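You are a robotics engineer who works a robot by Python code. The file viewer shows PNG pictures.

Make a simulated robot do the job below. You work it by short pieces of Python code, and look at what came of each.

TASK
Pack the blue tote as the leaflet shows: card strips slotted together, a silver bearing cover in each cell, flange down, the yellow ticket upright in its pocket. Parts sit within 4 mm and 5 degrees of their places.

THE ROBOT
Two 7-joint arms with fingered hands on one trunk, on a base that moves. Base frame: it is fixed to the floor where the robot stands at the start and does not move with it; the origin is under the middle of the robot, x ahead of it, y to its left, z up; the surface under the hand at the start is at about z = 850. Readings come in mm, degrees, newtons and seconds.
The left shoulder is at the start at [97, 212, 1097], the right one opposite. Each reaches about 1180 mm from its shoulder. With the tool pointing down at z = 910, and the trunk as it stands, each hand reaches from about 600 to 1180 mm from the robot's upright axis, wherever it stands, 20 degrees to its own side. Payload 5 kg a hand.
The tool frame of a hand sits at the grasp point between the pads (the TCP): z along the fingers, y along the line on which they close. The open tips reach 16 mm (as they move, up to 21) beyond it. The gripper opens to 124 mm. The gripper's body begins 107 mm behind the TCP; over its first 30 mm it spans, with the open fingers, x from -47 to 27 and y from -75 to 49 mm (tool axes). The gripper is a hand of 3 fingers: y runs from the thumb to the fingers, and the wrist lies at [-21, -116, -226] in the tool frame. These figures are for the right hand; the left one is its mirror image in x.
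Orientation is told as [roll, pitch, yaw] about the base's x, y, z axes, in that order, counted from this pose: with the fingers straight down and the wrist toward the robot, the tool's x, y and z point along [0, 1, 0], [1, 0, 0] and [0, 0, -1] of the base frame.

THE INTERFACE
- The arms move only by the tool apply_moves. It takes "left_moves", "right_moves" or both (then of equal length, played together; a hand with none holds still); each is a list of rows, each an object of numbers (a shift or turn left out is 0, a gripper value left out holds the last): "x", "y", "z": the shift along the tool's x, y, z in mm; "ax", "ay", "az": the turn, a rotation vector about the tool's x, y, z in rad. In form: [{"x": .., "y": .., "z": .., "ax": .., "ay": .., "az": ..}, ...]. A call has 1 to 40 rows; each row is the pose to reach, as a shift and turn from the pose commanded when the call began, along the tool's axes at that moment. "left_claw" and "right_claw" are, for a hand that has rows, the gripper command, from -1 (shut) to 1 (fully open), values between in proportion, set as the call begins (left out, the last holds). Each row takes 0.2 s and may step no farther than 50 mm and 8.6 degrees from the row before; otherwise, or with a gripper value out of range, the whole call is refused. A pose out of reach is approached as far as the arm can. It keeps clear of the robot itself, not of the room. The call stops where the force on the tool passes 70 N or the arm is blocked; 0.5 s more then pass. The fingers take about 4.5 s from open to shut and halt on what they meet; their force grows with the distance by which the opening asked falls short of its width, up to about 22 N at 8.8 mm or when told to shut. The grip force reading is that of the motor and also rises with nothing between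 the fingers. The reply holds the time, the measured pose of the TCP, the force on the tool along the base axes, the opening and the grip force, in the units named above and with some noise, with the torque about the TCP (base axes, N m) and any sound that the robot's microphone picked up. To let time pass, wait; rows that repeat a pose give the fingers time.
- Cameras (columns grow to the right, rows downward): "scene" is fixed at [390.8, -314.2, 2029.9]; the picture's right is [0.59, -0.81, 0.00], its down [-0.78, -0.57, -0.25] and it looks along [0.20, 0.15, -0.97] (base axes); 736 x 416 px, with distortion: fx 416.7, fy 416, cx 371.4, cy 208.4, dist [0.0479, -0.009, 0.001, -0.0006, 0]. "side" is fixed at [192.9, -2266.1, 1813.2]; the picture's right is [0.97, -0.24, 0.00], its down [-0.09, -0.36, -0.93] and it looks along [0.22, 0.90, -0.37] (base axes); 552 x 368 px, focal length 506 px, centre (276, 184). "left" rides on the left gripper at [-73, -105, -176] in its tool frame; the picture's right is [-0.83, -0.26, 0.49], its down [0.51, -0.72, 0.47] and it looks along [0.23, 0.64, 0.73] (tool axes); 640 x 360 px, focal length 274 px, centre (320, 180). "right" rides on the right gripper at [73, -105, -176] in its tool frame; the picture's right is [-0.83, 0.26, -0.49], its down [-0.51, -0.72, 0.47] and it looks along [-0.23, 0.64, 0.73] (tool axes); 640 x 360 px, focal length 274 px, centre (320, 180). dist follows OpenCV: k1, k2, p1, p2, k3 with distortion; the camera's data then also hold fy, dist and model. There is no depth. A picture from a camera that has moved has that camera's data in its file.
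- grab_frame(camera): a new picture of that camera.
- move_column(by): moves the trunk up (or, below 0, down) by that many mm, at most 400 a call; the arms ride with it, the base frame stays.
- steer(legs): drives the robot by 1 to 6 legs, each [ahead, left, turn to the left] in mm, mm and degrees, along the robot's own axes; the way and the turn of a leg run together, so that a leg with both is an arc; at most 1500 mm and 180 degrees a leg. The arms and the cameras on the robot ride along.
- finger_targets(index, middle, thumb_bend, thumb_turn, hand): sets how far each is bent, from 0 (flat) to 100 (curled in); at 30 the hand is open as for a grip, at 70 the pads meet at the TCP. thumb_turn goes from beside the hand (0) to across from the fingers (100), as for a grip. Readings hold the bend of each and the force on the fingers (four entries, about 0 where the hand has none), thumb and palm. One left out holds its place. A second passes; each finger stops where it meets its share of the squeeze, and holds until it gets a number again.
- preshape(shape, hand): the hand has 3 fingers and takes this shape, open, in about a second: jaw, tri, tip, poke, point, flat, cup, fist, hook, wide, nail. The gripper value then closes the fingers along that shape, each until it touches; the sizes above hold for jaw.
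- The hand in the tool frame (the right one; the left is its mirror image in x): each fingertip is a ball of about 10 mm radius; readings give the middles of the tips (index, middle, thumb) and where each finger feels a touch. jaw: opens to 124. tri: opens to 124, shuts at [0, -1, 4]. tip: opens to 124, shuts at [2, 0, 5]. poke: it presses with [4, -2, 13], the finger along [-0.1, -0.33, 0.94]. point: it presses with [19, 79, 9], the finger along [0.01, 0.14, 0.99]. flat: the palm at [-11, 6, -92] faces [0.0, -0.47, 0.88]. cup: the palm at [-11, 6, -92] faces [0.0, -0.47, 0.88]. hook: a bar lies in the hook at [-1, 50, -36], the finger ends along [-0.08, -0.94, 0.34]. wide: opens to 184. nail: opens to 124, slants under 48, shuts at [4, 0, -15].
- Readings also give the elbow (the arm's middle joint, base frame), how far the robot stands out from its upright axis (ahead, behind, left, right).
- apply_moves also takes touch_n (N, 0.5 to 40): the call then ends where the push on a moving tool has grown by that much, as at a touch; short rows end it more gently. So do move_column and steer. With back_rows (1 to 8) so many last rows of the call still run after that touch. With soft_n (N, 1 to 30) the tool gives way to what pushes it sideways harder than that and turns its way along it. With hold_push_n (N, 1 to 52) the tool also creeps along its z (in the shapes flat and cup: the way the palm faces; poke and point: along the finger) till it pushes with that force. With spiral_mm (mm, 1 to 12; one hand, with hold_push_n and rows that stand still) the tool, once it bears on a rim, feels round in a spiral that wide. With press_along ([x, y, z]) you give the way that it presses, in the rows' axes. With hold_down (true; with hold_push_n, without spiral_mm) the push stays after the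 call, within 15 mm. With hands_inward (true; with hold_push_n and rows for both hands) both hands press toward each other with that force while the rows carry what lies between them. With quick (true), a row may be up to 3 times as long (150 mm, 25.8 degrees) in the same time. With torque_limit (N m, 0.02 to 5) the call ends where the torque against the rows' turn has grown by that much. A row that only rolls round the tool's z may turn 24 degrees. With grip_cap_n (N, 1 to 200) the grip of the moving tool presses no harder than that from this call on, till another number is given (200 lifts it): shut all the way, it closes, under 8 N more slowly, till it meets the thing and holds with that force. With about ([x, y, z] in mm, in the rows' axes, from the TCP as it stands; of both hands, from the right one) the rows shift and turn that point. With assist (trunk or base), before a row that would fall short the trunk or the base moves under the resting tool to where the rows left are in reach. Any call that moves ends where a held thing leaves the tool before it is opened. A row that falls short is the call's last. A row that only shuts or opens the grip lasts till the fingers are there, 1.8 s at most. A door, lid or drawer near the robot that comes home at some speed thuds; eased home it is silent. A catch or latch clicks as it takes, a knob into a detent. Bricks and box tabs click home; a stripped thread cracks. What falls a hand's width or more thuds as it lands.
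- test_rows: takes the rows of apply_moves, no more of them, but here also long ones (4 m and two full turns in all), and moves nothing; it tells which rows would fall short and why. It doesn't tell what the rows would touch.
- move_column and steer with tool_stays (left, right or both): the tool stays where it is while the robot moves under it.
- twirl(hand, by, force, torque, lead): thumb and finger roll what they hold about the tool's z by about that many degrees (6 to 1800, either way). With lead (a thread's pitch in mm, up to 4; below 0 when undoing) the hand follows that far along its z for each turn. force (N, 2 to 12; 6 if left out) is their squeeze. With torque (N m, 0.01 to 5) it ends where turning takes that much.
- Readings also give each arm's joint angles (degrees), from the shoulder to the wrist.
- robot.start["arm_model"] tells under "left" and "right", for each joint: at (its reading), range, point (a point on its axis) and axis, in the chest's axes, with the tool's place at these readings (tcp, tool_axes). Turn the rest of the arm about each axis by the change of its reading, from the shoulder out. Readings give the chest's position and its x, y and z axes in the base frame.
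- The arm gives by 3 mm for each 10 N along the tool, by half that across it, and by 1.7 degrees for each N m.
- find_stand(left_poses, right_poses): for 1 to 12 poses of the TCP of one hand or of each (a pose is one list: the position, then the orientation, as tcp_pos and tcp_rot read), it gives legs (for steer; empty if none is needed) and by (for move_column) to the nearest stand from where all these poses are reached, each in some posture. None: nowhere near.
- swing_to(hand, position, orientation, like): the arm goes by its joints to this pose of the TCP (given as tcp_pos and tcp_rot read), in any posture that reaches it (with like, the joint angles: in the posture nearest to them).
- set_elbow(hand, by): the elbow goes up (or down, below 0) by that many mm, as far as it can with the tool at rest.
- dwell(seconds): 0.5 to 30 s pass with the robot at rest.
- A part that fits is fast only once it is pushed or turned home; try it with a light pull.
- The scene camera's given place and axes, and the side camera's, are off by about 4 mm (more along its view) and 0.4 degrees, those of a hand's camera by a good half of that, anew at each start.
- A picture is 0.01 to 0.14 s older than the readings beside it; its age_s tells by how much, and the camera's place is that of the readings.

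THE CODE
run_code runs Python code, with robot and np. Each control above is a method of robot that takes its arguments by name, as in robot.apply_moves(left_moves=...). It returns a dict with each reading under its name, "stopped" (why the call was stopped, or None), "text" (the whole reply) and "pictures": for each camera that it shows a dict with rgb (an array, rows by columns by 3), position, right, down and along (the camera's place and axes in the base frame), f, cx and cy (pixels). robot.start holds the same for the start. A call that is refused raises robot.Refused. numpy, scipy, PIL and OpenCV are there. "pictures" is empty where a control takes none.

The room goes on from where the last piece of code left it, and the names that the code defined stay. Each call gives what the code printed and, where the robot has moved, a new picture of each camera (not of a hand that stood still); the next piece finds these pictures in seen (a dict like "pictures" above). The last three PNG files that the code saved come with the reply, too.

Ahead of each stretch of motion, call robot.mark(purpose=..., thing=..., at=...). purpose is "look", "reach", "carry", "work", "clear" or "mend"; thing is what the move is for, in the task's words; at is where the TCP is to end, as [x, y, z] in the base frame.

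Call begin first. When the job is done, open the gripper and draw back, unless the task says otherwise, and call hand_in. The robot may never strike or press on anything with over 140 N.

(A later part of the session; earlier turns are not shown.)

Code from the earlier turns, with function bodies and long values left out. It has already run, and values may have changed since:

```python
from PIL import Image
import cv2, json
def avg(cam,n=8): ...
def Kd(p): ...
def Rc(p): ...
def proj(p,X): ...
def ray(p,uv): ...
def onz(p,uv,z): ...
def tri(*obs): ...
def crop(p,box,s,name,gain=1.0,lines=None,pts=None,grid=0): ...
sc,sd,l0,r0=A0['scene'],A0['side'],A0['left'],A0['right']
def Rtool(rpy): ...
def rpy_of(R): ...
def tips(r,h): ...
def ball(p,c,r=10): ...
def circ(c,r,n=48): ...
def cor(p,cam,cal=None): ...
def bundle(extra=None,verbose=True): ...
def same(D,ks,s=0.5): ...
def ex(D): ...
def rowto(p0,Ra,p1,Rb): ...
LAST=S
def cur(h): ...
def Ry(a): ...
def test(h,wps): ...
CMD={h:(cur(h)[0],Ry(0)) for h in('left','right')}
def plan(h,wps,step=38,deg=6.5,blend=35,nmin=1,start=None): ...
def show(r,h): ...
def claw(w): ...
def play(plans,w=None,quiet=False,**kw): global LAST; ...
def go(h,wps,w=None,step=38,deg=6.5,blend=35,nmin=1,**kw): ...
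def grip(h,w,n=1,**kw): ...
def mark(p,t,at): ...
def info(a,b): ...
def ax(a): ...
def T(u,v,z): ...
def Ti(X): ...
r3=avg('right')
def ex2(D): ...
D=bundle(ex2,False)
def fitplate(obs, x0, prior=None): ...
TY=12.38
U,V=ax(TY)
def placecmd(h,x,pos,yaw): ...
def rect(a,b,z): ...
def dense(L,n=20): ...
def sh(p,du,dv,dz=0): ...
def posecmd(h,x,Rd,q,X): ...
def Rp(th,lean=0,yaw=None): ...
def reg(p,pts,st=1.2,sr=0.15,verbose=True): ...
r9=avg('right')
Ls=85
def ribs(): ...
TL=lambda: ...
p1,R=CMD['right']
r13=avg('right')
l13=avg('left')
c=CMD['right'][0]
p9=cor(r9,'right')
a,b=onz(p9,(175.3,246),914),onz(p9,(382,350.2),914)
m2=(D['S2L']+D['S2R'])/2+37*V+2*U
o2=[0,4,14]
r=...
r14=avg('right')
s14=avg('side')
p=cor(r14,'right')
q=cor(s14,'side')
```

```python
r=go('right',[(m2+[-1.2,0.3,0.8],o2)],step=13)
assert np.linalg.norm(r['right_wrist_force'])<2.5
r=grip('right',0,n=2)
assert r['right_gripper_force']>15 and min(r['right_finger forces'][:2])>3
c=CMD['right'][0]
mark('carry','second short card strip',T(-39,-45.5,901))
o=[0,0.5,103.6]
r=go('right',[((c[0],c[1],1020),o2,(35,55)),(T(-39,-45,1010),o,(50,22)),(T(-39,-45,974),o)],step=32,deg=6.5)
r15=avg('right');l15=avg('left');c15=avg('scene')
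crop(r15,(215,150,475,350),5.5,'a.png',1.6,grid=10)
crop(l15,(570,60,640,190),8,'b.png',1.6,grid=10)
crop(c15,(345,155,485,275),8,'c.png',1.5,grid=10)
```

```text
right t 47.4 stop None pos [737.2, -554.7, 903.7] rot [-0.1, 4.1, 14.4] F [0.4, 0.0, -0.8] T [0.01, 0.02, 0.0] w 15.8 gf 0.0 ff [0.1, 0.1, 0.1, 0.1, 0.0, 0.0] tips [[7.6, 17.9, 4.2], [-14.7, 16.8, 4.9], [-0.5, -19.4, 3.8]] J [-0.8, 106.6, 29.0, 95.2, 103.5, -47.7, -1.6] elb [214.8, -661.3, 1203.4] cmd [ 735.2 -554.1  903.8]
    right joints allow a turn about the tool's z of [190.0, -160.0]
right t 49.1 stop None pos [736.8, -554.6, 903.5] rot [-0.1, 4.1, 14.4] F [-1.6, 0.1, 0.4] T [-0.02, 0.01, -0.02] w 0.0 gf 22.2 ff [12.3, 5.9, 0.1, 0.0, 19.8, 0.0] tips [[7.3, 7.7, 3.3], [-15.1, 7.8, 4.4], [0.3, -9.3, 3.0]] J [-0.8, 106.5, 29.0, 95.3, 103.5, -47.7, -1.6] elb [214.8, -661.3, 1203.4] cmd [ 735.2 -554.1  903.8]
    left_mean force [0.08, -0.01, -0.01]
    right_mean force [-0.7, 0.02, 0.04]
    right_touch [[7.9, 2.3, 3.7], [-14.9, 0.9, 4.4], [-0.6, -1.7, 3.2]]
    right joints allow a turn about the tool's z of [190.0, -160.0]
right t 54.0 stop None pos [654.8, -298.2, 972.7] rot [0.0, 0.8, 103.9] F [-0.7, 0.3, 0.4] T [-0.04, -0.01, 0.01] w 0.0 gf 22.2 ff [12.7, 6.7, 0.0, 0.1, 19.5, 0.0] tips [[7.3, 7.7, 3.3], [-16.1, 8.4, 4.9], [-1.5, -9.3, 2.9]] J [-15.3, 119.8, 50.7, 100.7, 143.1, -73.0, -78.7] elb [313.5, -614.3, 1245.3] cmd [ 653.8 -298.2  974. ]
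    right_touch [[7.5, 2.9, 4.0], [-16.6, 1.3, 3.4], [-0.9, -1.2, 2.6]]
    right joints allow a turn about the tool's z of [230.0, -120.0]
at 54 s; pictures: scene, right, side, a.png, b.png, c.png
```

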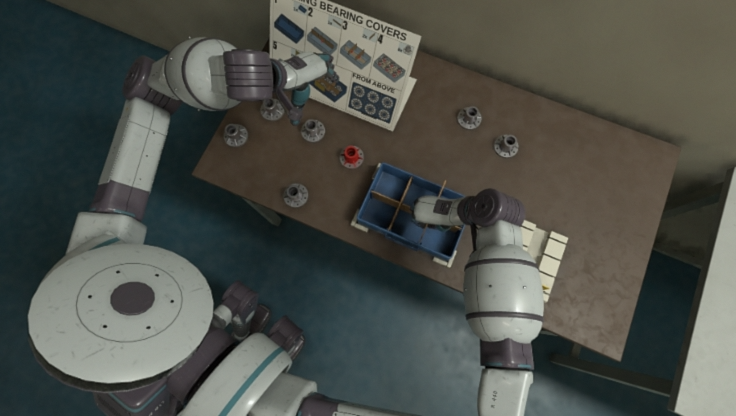

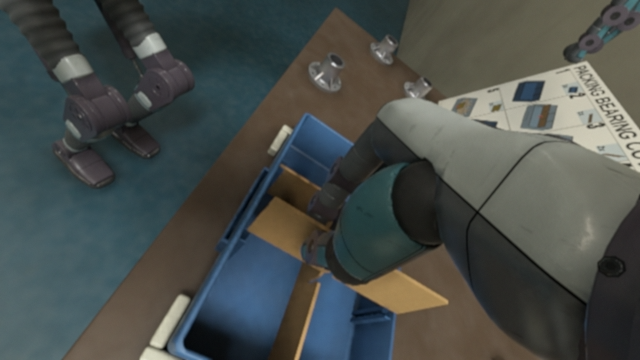

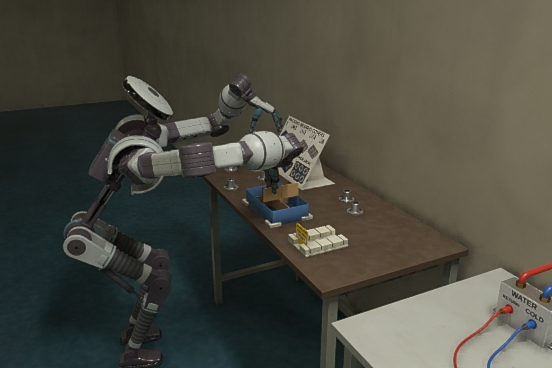

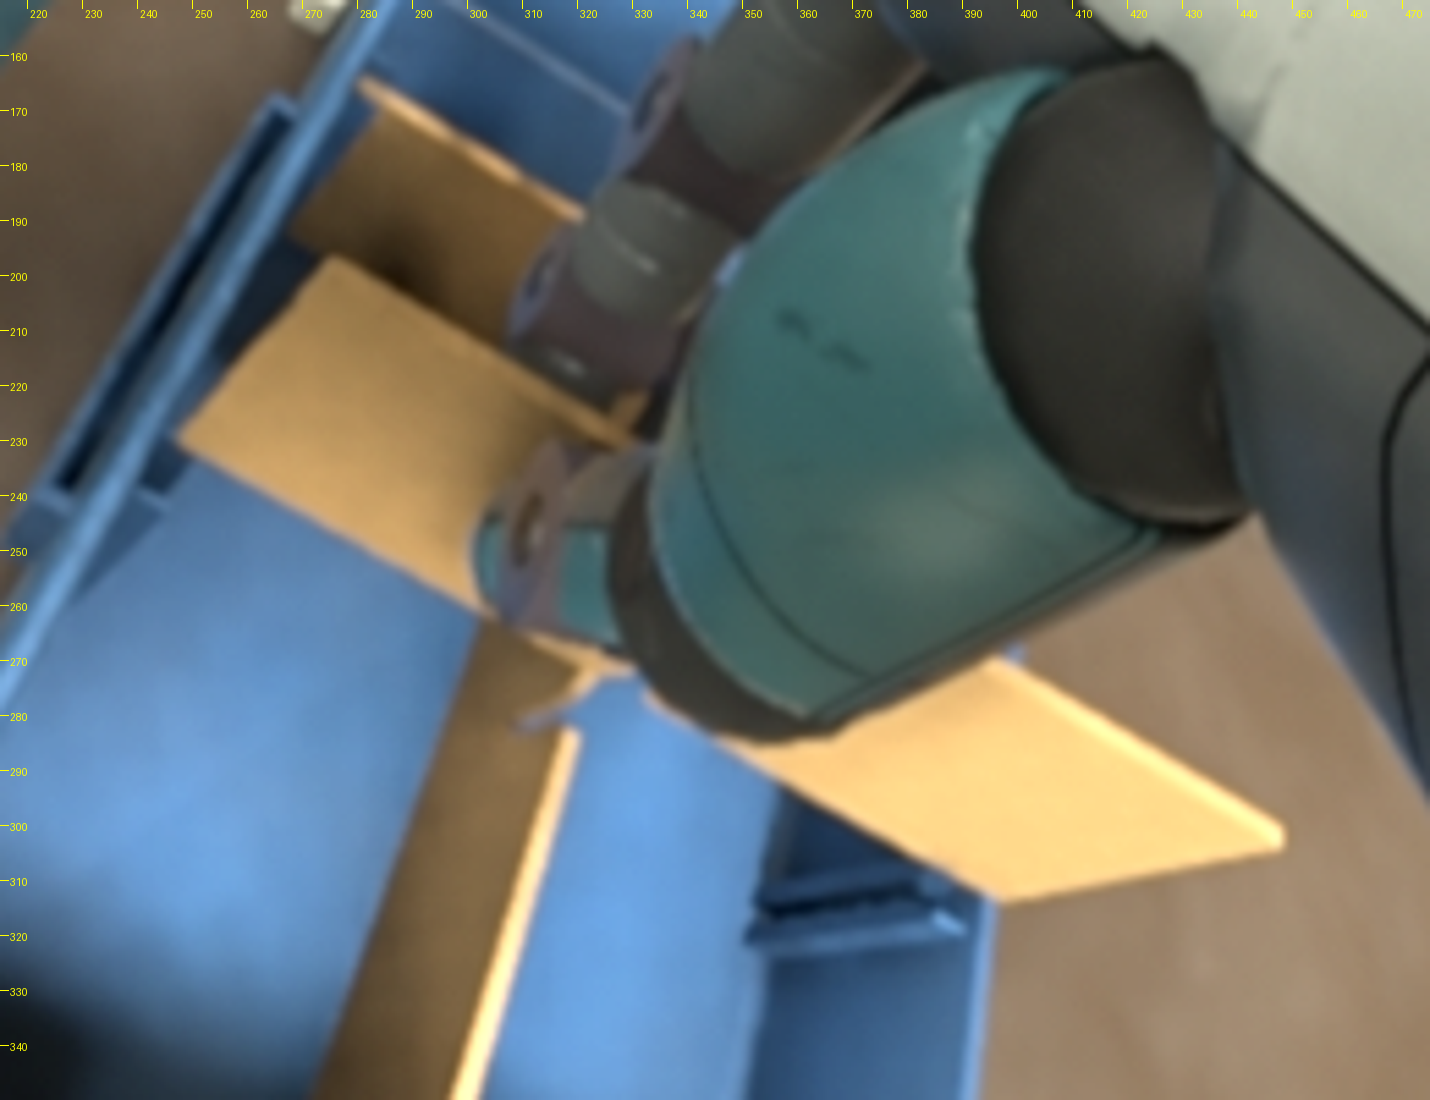

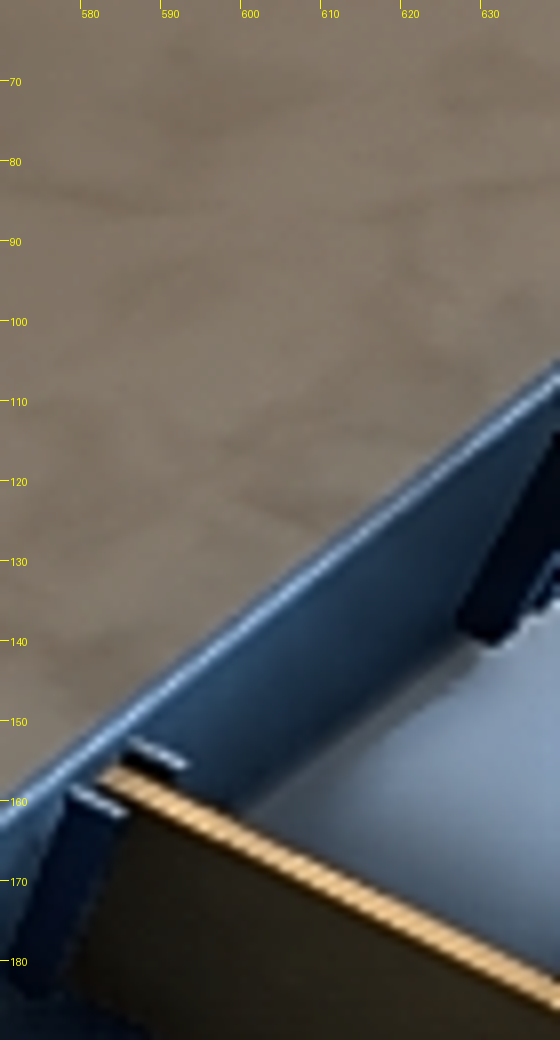

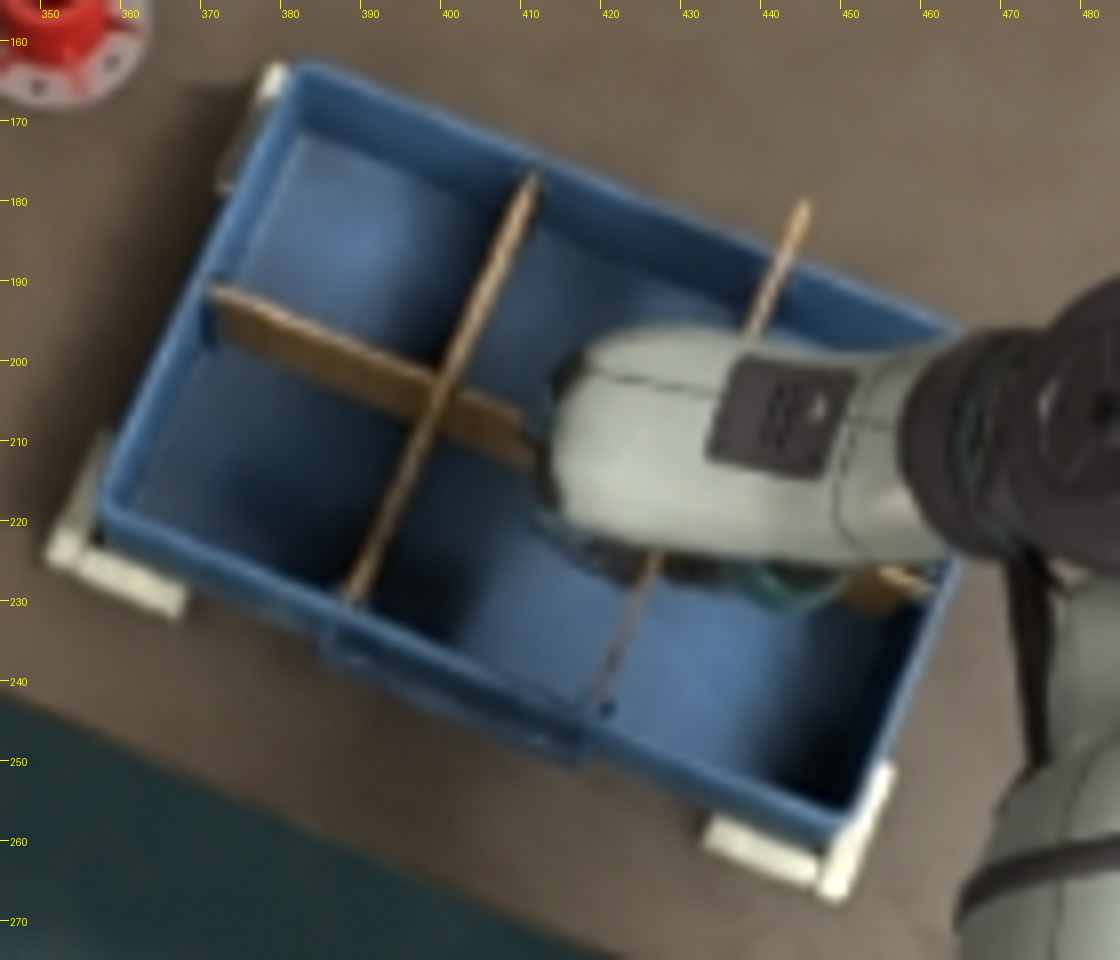

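```python
pr=reg(cor(r15,'right'),[((-78.5,-51,913.2),(245.8,242.3)),((82.5,-51,913.2),(387.5,317.9)),((-85,45.5,913),(280.5,164.6)),((0,-51.3,913),(318.7,282.6))])
pc=reg(cor(c15,'scene'),[((85,45.5,913),(411.6,176.4)),((-85,45.5,913),(388.6,230.2)),((0,135.2,913),(371.2,190.8)),((0,-134.8,913),(461.2,228.8))],st=3,sr=0.05)
ob=[(pr,(0,Ls,0),(274.2,197.3)),(pr,(0,-Ls,0),(448.6,302.2)),(pr,(-2,-Ls,-60),(396.5,314.4)),(pr,(-2,Ls,-60),(246.4,229.8)),
(pc,(0,-Ls,0),(445.8,179.7))]
x,W=fitplate(ob,[690,-290,983,0,0,102],prior=lambda x:[(x[2]-983.6)/0.8,x[3]/0.7]);print(np.round(x,2).tolist(),Ti(W([(0,0,0),(0,Ls,-60),(0,-Ls,-60),(0,Ls,0),(0,-Ls,0),(0,40,-15)])))
print('tcp',Ti(cur('right')[0]),Ti(CMD['right'][0]))
print(proj(pc,W([(0,Ls,0),(0,-Ls,0),(0,Ls,-60)])))
crop(pr,(150,100,420,360),5,'a.png',1.8,grid=10,lines=TL(),pts=[T(0,-45.5,913),T(0,-45.5,883)])
```

```text
reg [1.4, 2.31, 0.42, 0.13, -0.05, 0.01] res [ 0.3  0.3 -0.5  0.  -0.  -0.1  0.7 -0.3]
reg [-0.59, 1.08, 0.76, 0.01, 0.0, 0.0] res [ 0.4 -0.  -0.3  0.3 -0.4 -0.2  0.2 -0.2]
res px [ 0.2 -0.  -0.8 -0.   0.6 -0.1  0.1  0.1  0.1  0.9  0.4  0.1]
sd [0.29, 0.45, 0.64, 0.31, 0.43, 0.23]
[692.01, -287.72, 984.26, 0.08, 1.58, 101.77] [[  0.5 -42.9 984.3]
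 [-84.6 -43.7 924.4]
 [ 85.4 -45.5 924.2]
 [-84.5 -42.  984.4]
 [ 85.5 -43.8 984.1]
 [-39.5 -42.9 969.3]]
tcp [-38.1 -45.2 972.7] [-39. -45. 974.]
[[421.  238.6]
 [445.9 180.6]
 [419.1 242.7]]
at 54 s; pictures: a.png
```

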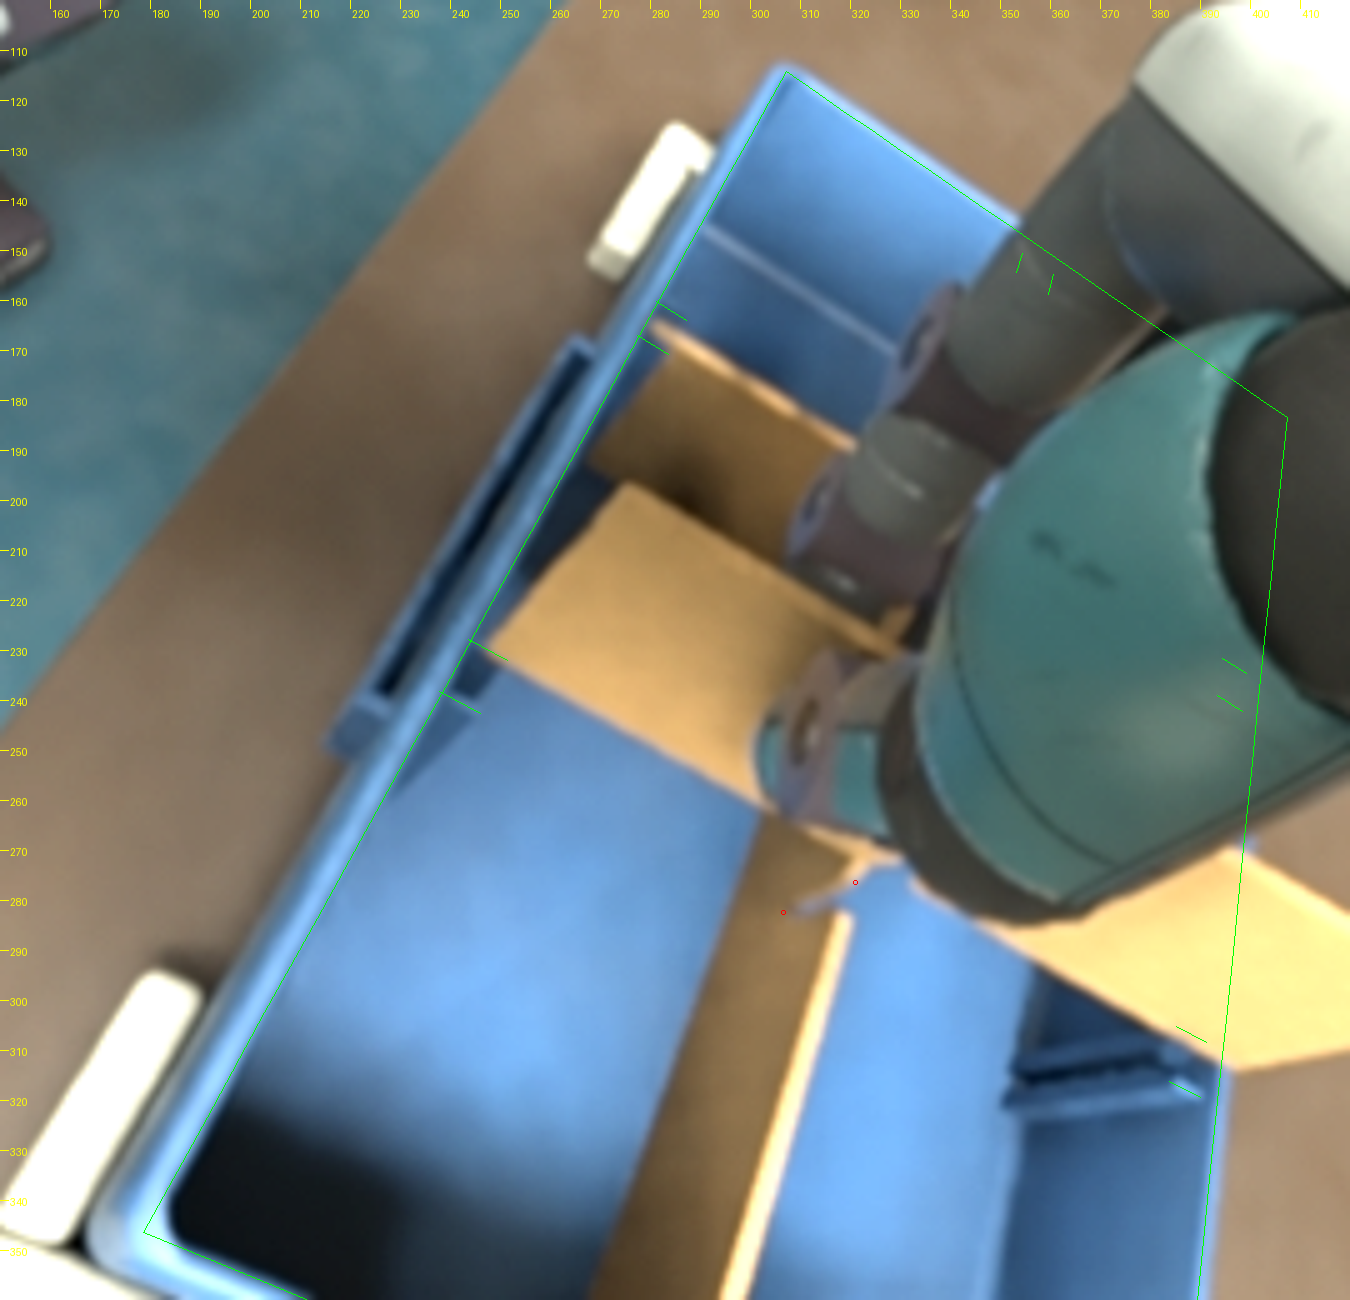

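```python
pr15=pr
Rd=Rp(0,0,TY+90)
seq=[posecmd('right',x,Rd,(0,0,-60),T(u,v,z)) for u,v,z in ((0.3,-45,923),(0.1,-45.3,921),(0.1,-45.3,918.5),(0.1,-45.3,916),(0.1,-45.3,913.5),(0.1,-45.3,911))]
r=play({'right':seq},touch_n=3)
r16=avg('right')
crop(r16,(215,150,475,350),5.5,'a.png',1.6,grid=10)
```

```text
right t 55.5 stop None pos [654.4, -300.9, 960.3] rot [-0.1, -1.1, 104.7] F [-0.4, 0.4, 0.1] T [-0.02, 0.0, -0.02] w 0.0 gf 21.6 ff [12.5, 7.0, 0.1, 0.1, 19.3, 0.0] tips [[7.3, 7.7, 3.3], [-16.1, 8.4, 4.9], [-1.5, -9.3, 2.9]] J [-17.0, 119.1, 50.9, 100.2, 144.1, -72.9, -81.3] elb [312.7, -616.6, 1233.0] cmd [ 654.  -300.7  960.6]
    right_touch [[6.6, 2.3, 3.8], [-15.5, 0.6, 3.9], [-1.1, -0.5, 2.9]]
    right joints allow a turn about the tool's z of [230.0, -110.0]
at 56 s; pictures: scene, right, side, a.png
```

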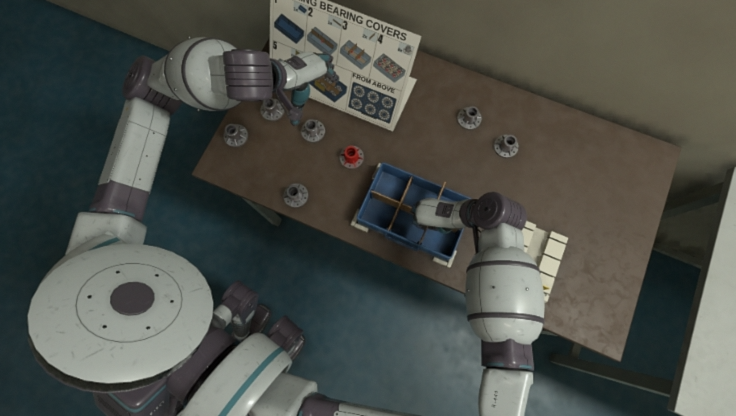

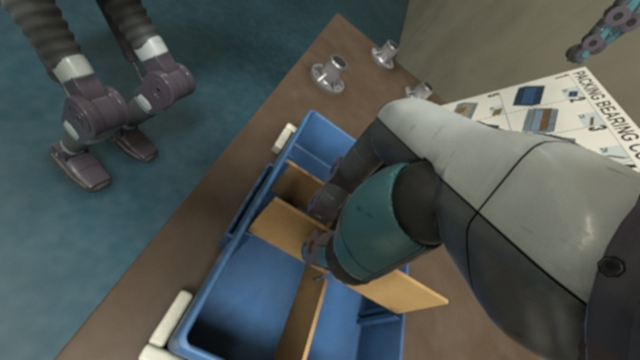

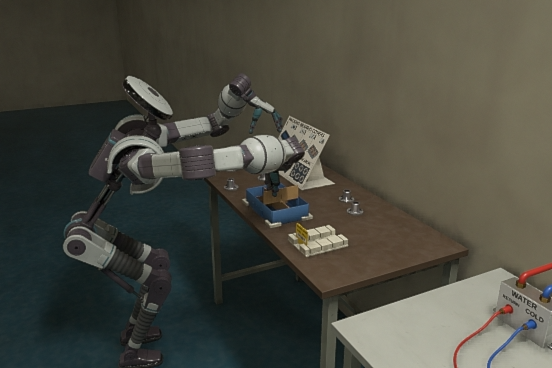

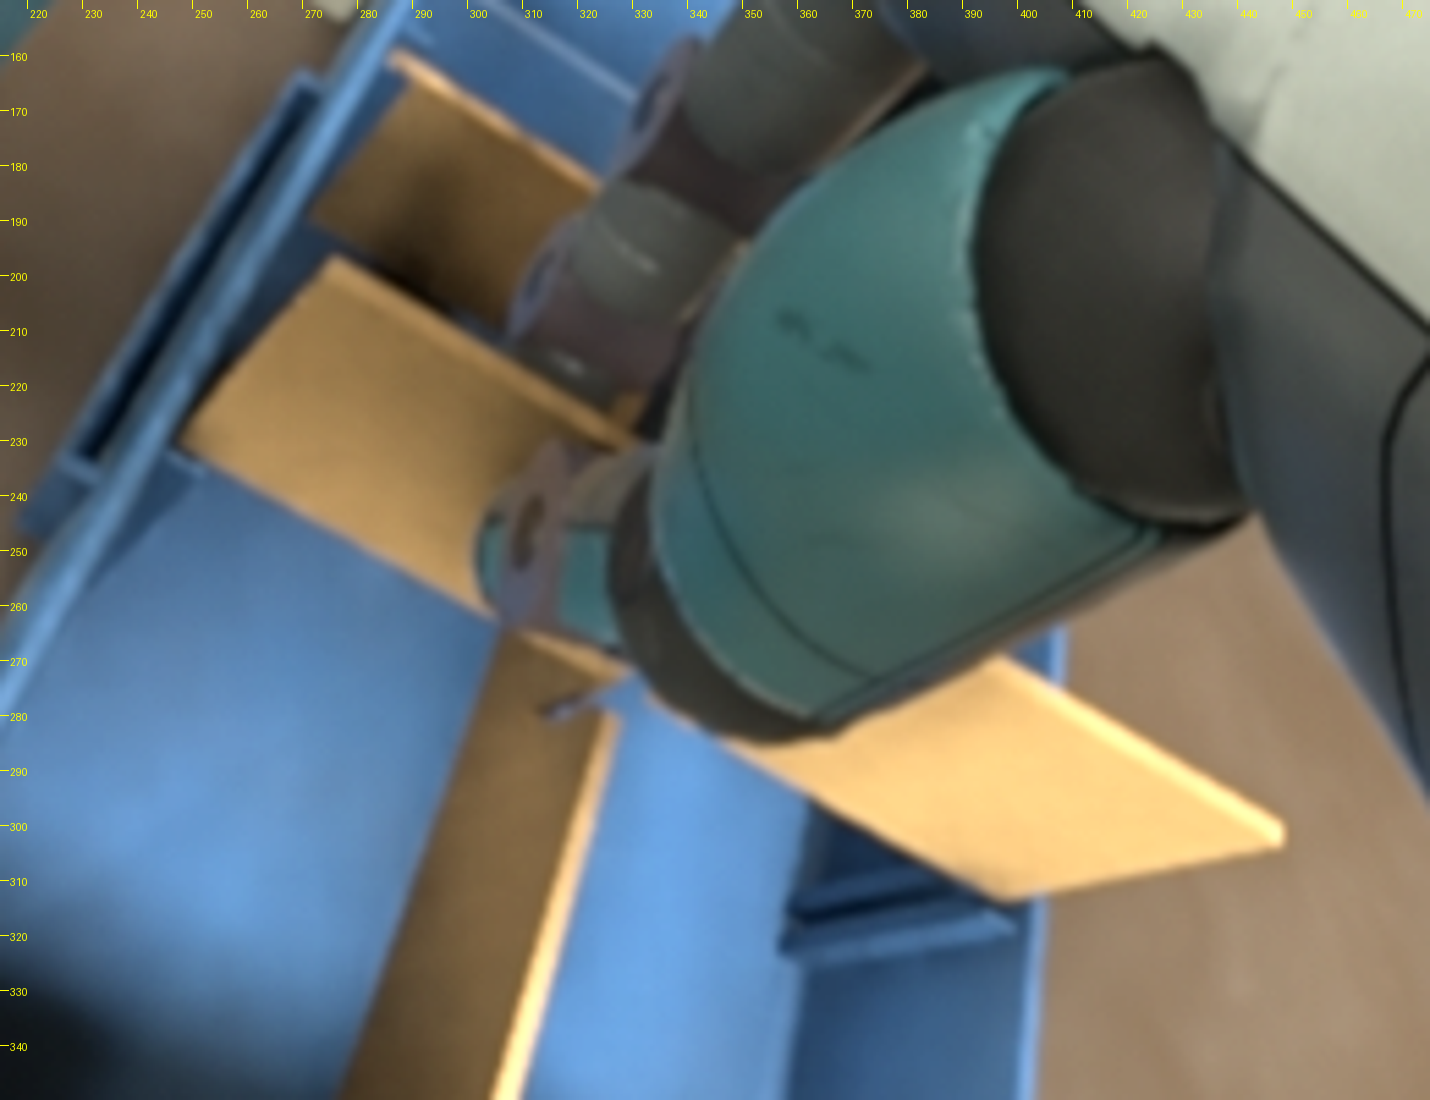

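```python
p1,R=CMD['right']
r=play({'right':[(p1-[0,0,d],R) for d in (3,6.5,10,14.5,19,24,29,34,39,44,48.5,52,55,57,58.5,60,61)]},touch_n=4)
r17=avg('right');s17=avg('side')
crop(r17,(215,150,475,350),5,'a.png',1.6,grid=10)
crop(s17,(235,160,325,230),12,'b.png',1.6,grid=10)
```

```text
right t 59.9 stop stopped in row 17 (right hand): the force on the tool changed by as much as was asked; the commanded pose now lies on the row's line, as far along as the tool got pos [652.6, -301.6, 900.8] rot [-0.1, -1.1, 104.7] F [-0.5, -0.7, 0.0] T [-0.02, 0.03, 0.0] w 0.0 gf 21.5 ff [12.8, 6.6, 0.0, 0.0, 20.1, 0.0] tips [[7.3, 7.7, 3.3], [-16.1, 8.4, 4.9], [-1.5, -9.3, 2.9]] J [-21.3, 118.8, 49.5, 101.2, 142.3, -68.3, -83.9] elb [321.6, -615.9, 1218.9] cmd [ 652.6 -301.6  900.8]
    right_touch [[8.7, 2.9, 2.6], [-16.0, 1.3, 4.5], [-1.0, -0.2, 2.9]]
    right joints allow a turn about the tool's z of [220.0, -120.0]
    stopped in row 17 (right hand) the force on the tool changed by as much as was asked; the commanded pose now lies on the row's line, as far along as the tool got
at 60 s; pictures: scene, right, side, a.png, b.png
```

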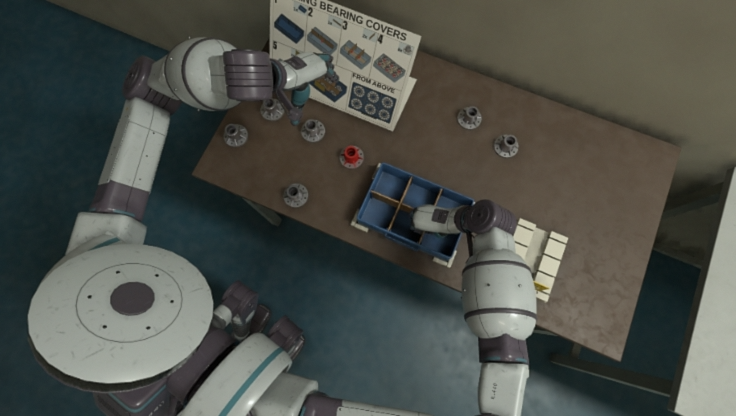

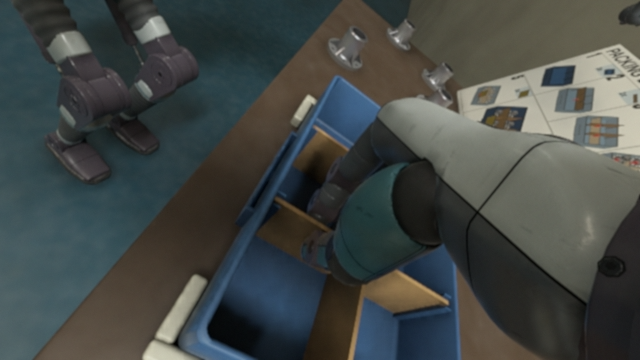

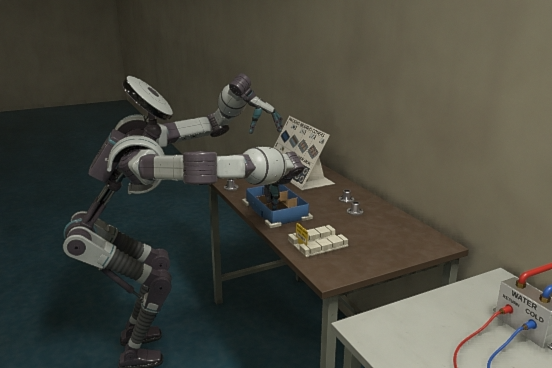

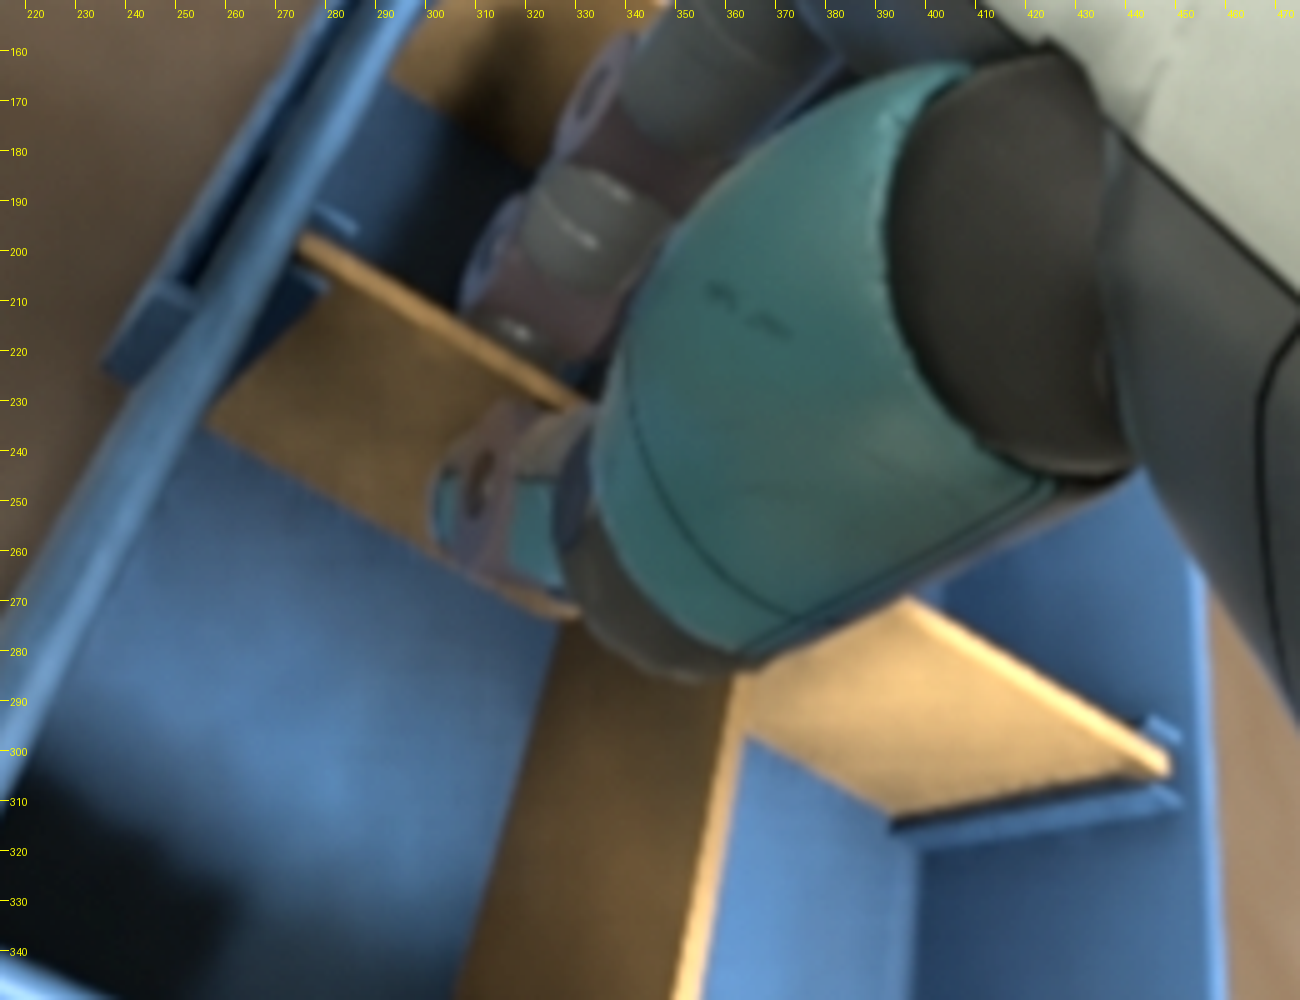

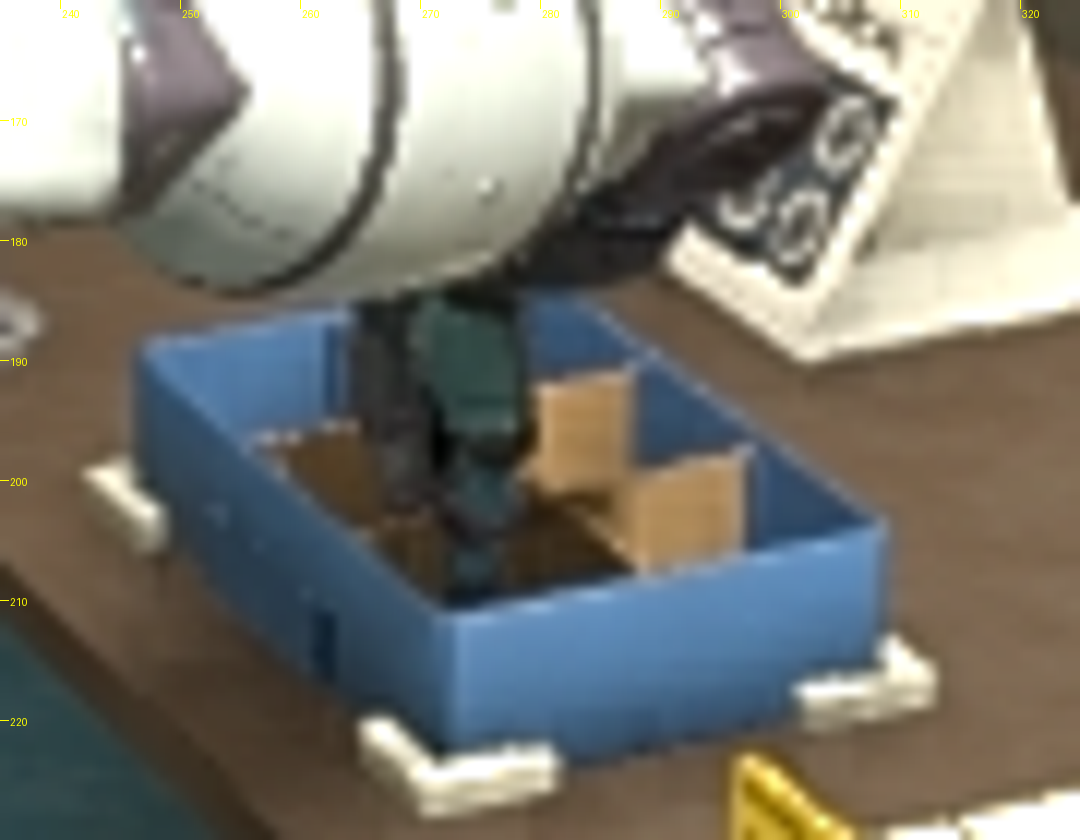

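```python
for k in('c1','c2','c3','c4','c5','c6','red'):print(k,D[k],Ti(D[k]))
p=cor(r3,'right');c=D['red']
crop(p,(50,55,160,145),9,'a.png',1.3,lines=[circ([c[0],c[1],895.5],19),circ([c[0],c[1],895.5],13),circ([c[0],c[1],855.5],36),circ([c[0],c[1],850],36),circ([c[0],c[1],855.5],20)])
src=np.float32([[220+582/5,20+850/5],[220+897/5,20+577/5],[220+1036/5,20+773/5],[220+731/5,20+1022/5]])-.5
dst=np.float32([[0,0],[279,0],[279,179],[0,179]])*4+60
im=cv2.warpPerspective(l0['rgb'],cv2.getPerspectiveTransform(src,dst),(1236,850),flags=cv2.INTER_CUBIC)
Image.fromarray(np.clip(im*1.5,0,255).astype(np.uint8)).save('b.png')
crop(r17,(440,30,640,170),6,'c.png',1.2)
```

```text
c1 [567.2 329.8 895.3] [ 11.  587.  895.3]
c2 [699.3 294.9 895.3] [132.5 524.5 895.3]
c3 [717.5 150.1 895.4] [119.3 379.3 895.4]
c4 [526.5  64.8 895.4] [-85.6 336.8 895.4]
c5 [1032.3 -212.8  895.3] [349.  -42.8 895.3]
c6 [1020.  -351.6  895.3] [ 307.2 -175.6  895.3]
red [718.8   4.  895.5] [ 89.3 236.3 895.5]
at 60 s; pictures: a.png, b.png, c.png
```

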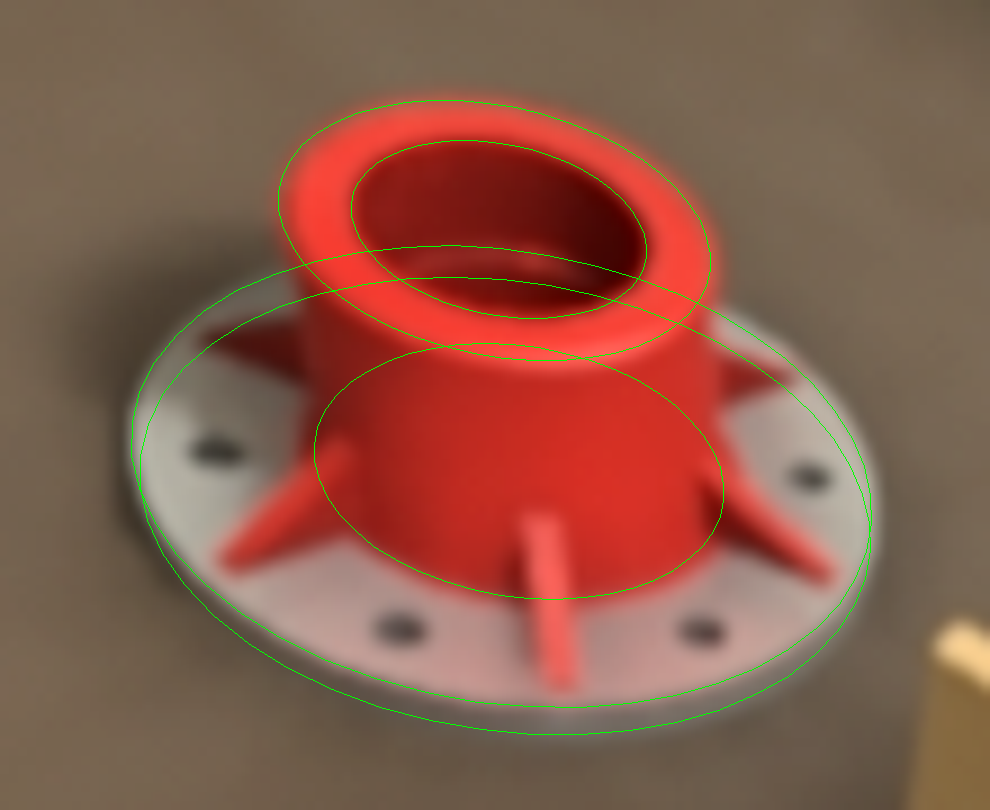

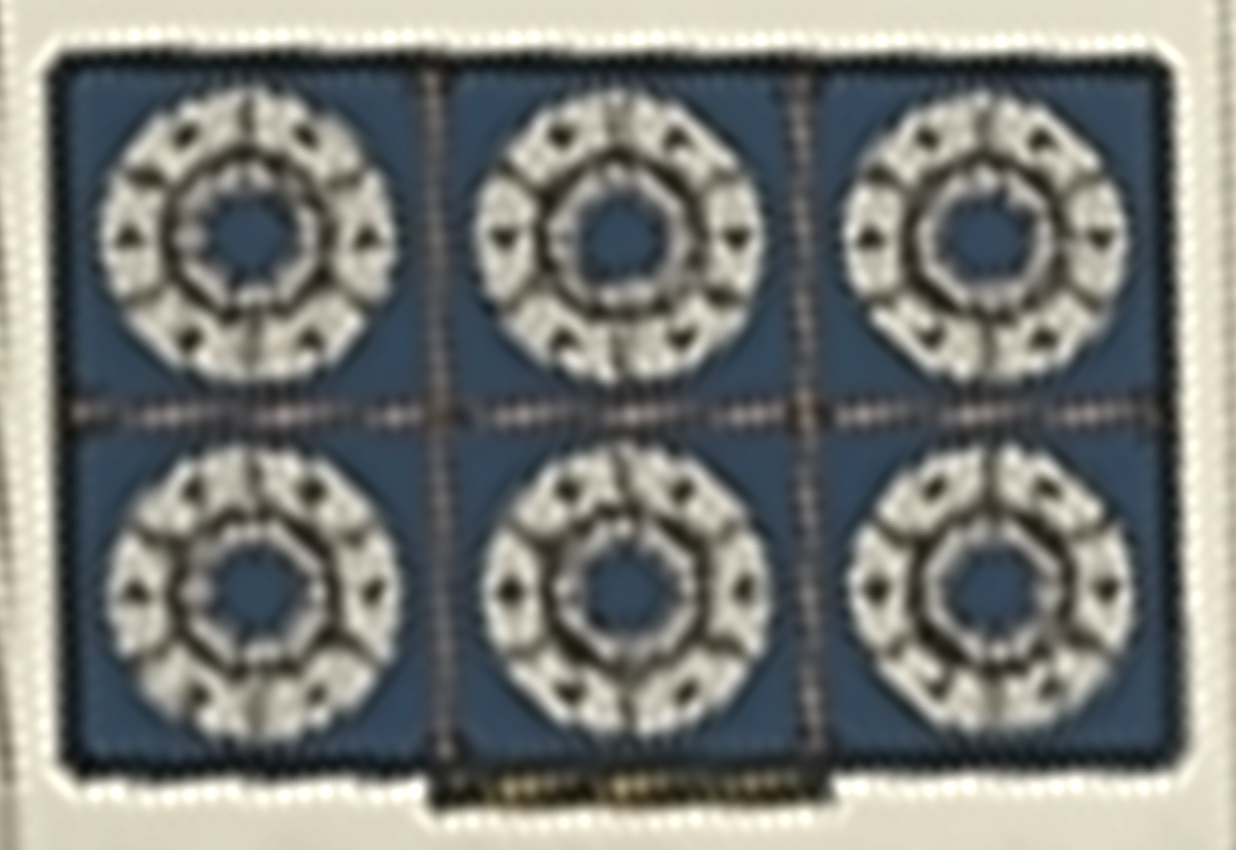

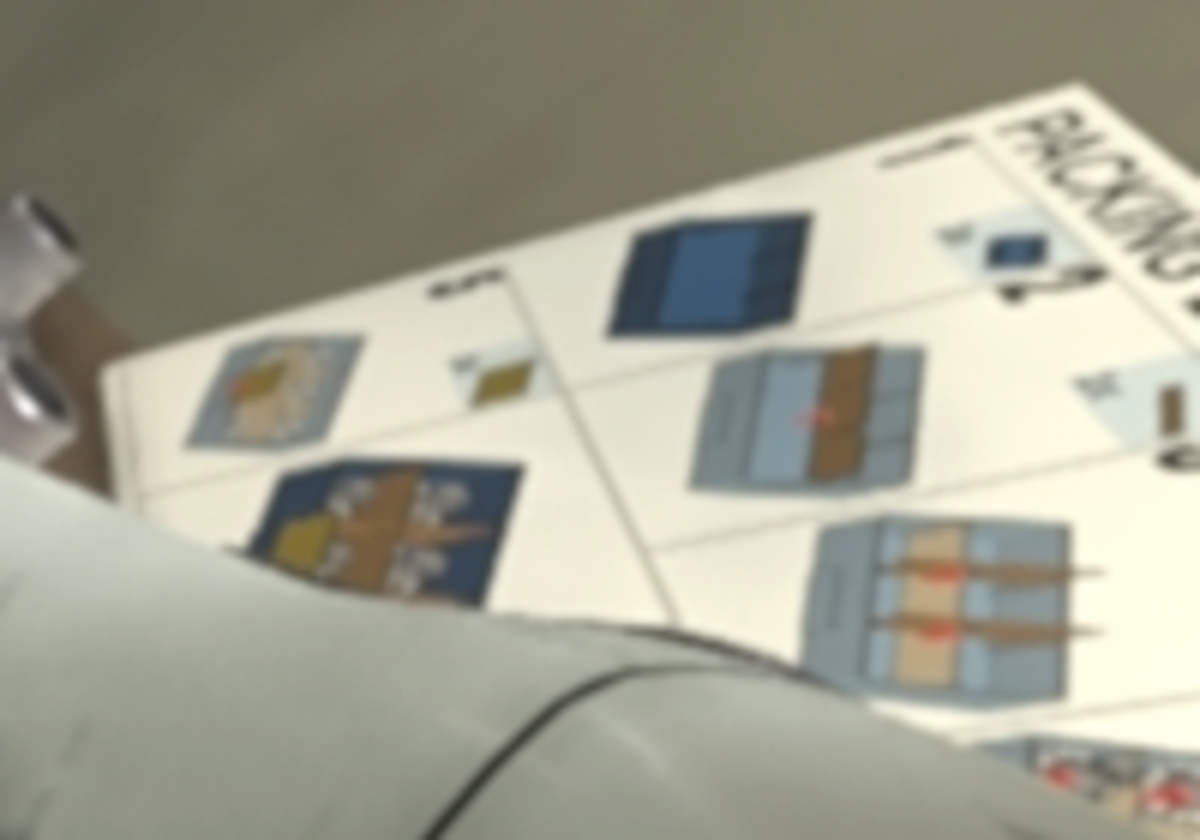

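```python
pc0=cor(sc,'scene')
HO={'c5':[(470.6,126.6),(478.5,121.7),(462.1,122.9),(461,114.3)],'c6':[(505,154.8),(514,152),(497.3,148.3),(498.9,139.7)],'c4':[(297.6,204.4),(305.2,197.9),(303.4,188.7),(288.2,201.5)],'c1':[(241.5,141.8),(245.4,133.5),(231.8,143.3),(225.7,136.6)],'c2':[(277,116.7),(267.5,116.9)],'c3':[(321,125.5),(321.7,134.4),(313.8,139.4)]}
HA={}
for k,l in HO.items():
    d=np.array([onz(pc0,uv,855.5)-D[k] for uv in l]);a=np.degrees(np.arctan2(d[:,1],d[:,0]))
    HA[k]=np.degrees(np.angle(np.exp(6j*np.radians(a)).mean()))/6%60;print(k,a%60,np.hypot(d[:,0],d[:,1]),round(HA[k],1),'turn mod 60:',round((TY+90-HA[k])%60,1))
def ok(h,wps):
    r=robot.test_rows(**{h+'_moves':[rowto(*CMD[h],p,Ry(a)) for p,a in wps]});return r['text'].split('\n'+h+' fingertips')[0]
up=np.array([0,0,100.])
for y in(57.4,147.4,-32.6):
  for u in(-44,44):print('R',u,y,ok('right',[(CMD['right'][0]+up,104),(D['c6']+up,40),(D['c6'],40),(D['c6']+up,40),(T(u,-92,990),y),(T(u,-92,897),y)]))
for y in(20,50,80,110):
  for k in('c5','c6'):print(k,y,ok('right',[(CMD['right'][0]+up,104),(D[k]+up,y),(D[k],y)]))
for y in(-32.6,-122.6):
  for u in(-44,44):
    for v in(92,0):print('L',u,v,y,ok('left',[(D['c3']+up,-20),(D['c3'],-20),(D['c3']+up,-20),(T(u,v,990),y),(T(u,v,897),y)]))
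for k in('c1','c2','c3','c4'):
  for y in(0,-30,-60,-90,-120):print(k,y,ok('left',[(D[k]+up,y),(D[k],y)])[:150])
```

```text
c5 [39.4 41.1 40.3 39.7] [28.4 29.2 28.5 28.5] 40.1 turn mod 60: 2.3
c6 [24.  23.  21.8 22.1] [29.2 29.  28.5 28.8] 22.7 turn mod 60: 19.7
c4 [49.5 49.7 48.7 48.2] [28.7 29.2 29.4 28.4] 49.1 turn mod 60: 53.3
c1 [19.6 17.6 17.5 14.5] [29.  30.3 27.4 29. ] 17.3 turn mod 60: 25.1
c2 [9.8 9. ] [29.2 28.1] 9.4 turn mod 60: 33.0
c3 [41.5 41.8 43.2] [29.6 29.7 28.8] 42.2 turn mod 60: 0.2
R -44 57.4 every row is in reach
R 44 57.4 every row is in reach
R -44 147.4 every row is in reach
R 44 147.4 every row is in reach
R -44 -32.6 every row is in reach
R 44 -32.6 every row is in reach
c5 20 right hand would fall short: row 2, 3 (row 2: joint 2 at its end (1 is at the shoulder); short by 17.0 mm and 4.0 degrees; another posture of the arm reaches the last pose; with assist the robot looks for a place from which the rows are in reach)
c6 20 every row is in reach
c5 50 right hand would fall short: row 2, 3 (row 2: joint 2 at its end (1 is at the shoulder); short by 55.0 mm and 8.0 degrees; another posture of the arm reaches the last pose; with assist the robot looks for a place from which the rows are in reach)
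c6 50 right hand would fall short: row 2, 3 (row 2: joint 2 at its end (1 is at the shoulder); short by 19.0 mm and 3.0 degrees; another posture of the arm reaches the last pose; with assist the robot looks for a place from which the rows are in reach)
c5 80 right hand would fall short: row 2, 3 (row 2: joint 2 at its end (1 is at the shoulder); short by 110.0 mm and 7.0 degrees; the last pose is in reach with the trunk moved by -150.0 mm; with assist the robot looks for a place from which the rows are in reach)
c6 80 right hand would fall short: row 2, 3 (row 2: joint 2 at its end (1 is at the shoulder); short by 84.0 mm and 5.0 degrees; no clear posture reaches the last pose from here; it does with the base 100.0 mm ahead and 0.0 to the left and the trunk moved by -150.0; it does with the tool turned by [-5.0, -30.0, 0.0] degrees about the base axes; with assist the robot looks for a place from which the rows are in reach)
c5 110 right hand would fall short: row 2, 3 (row 2: joint 2 at its end (1 is at the shoulder); short by 153.0 mm and 2.0 degrees; no clear posture reaches the last pose from here; it does with the base 200.0 mm ahead and 0.0 to the left; with assist the robot looks for a place from which the rows are in reach)
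c6 110 right hand would fall short: row 2, 3 (row 2: joint 2 at its end (1 is at the shoulder); short by 128.0 mm and 3.0 degrees; no clear posture reaches the last pose from here; it does with the base 200.0 mm ahead and 0.0 to the left; with assist the robot looks for a place from which the rows are in reach)
L -44 92 -32.6 every row is in reach
L -44 0 -32.6 every row is in reach
L 44 92 -32.6 every row is in reach
L 44 0 -32.6 every row is in reach
L -44 92 -122.6 every row is in reach
L -44 0 -122.6 every row is in reach
L 44 92 -122.6 every row is in reach
L 44 0 -122.6 every row is in reach
c1 0 every row is in reach
c1 -30 every row is in reach
c1 -60 every row is in reach
c1 -90 every row is in reach
c1 -120 every row is in reach
c2 0 every row is in reach
c2 -30 every row is in reach
c2 -60 every row is in reach
c2 -90 every row is in reach
c2 -120 every row is in reach
c3 0 every row is in reach
c3 -30 every row is in reach
c3 -60 every row is in reach
c3 -90 every row is in reach
c3 -120 every row is in reach
c4 0 left hand would fall short: row 2 (row 2: joint 4 at its end (1 is at the shoulder); short by 75.0 mm and 0.0 degrees; the last pose is in reach with 
c4 -30 left hand would fall short: row 2 (row 2: joint 4 at its end (1 is at the shoulder); short by 36.0 mm and 0.0 degrees; the last pose is in reach with 
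c4 -60 every row is in reach
c4 -90 every row is in reach
c4 -120 every row is in reach
at 60 s; pictures: scene, side
```

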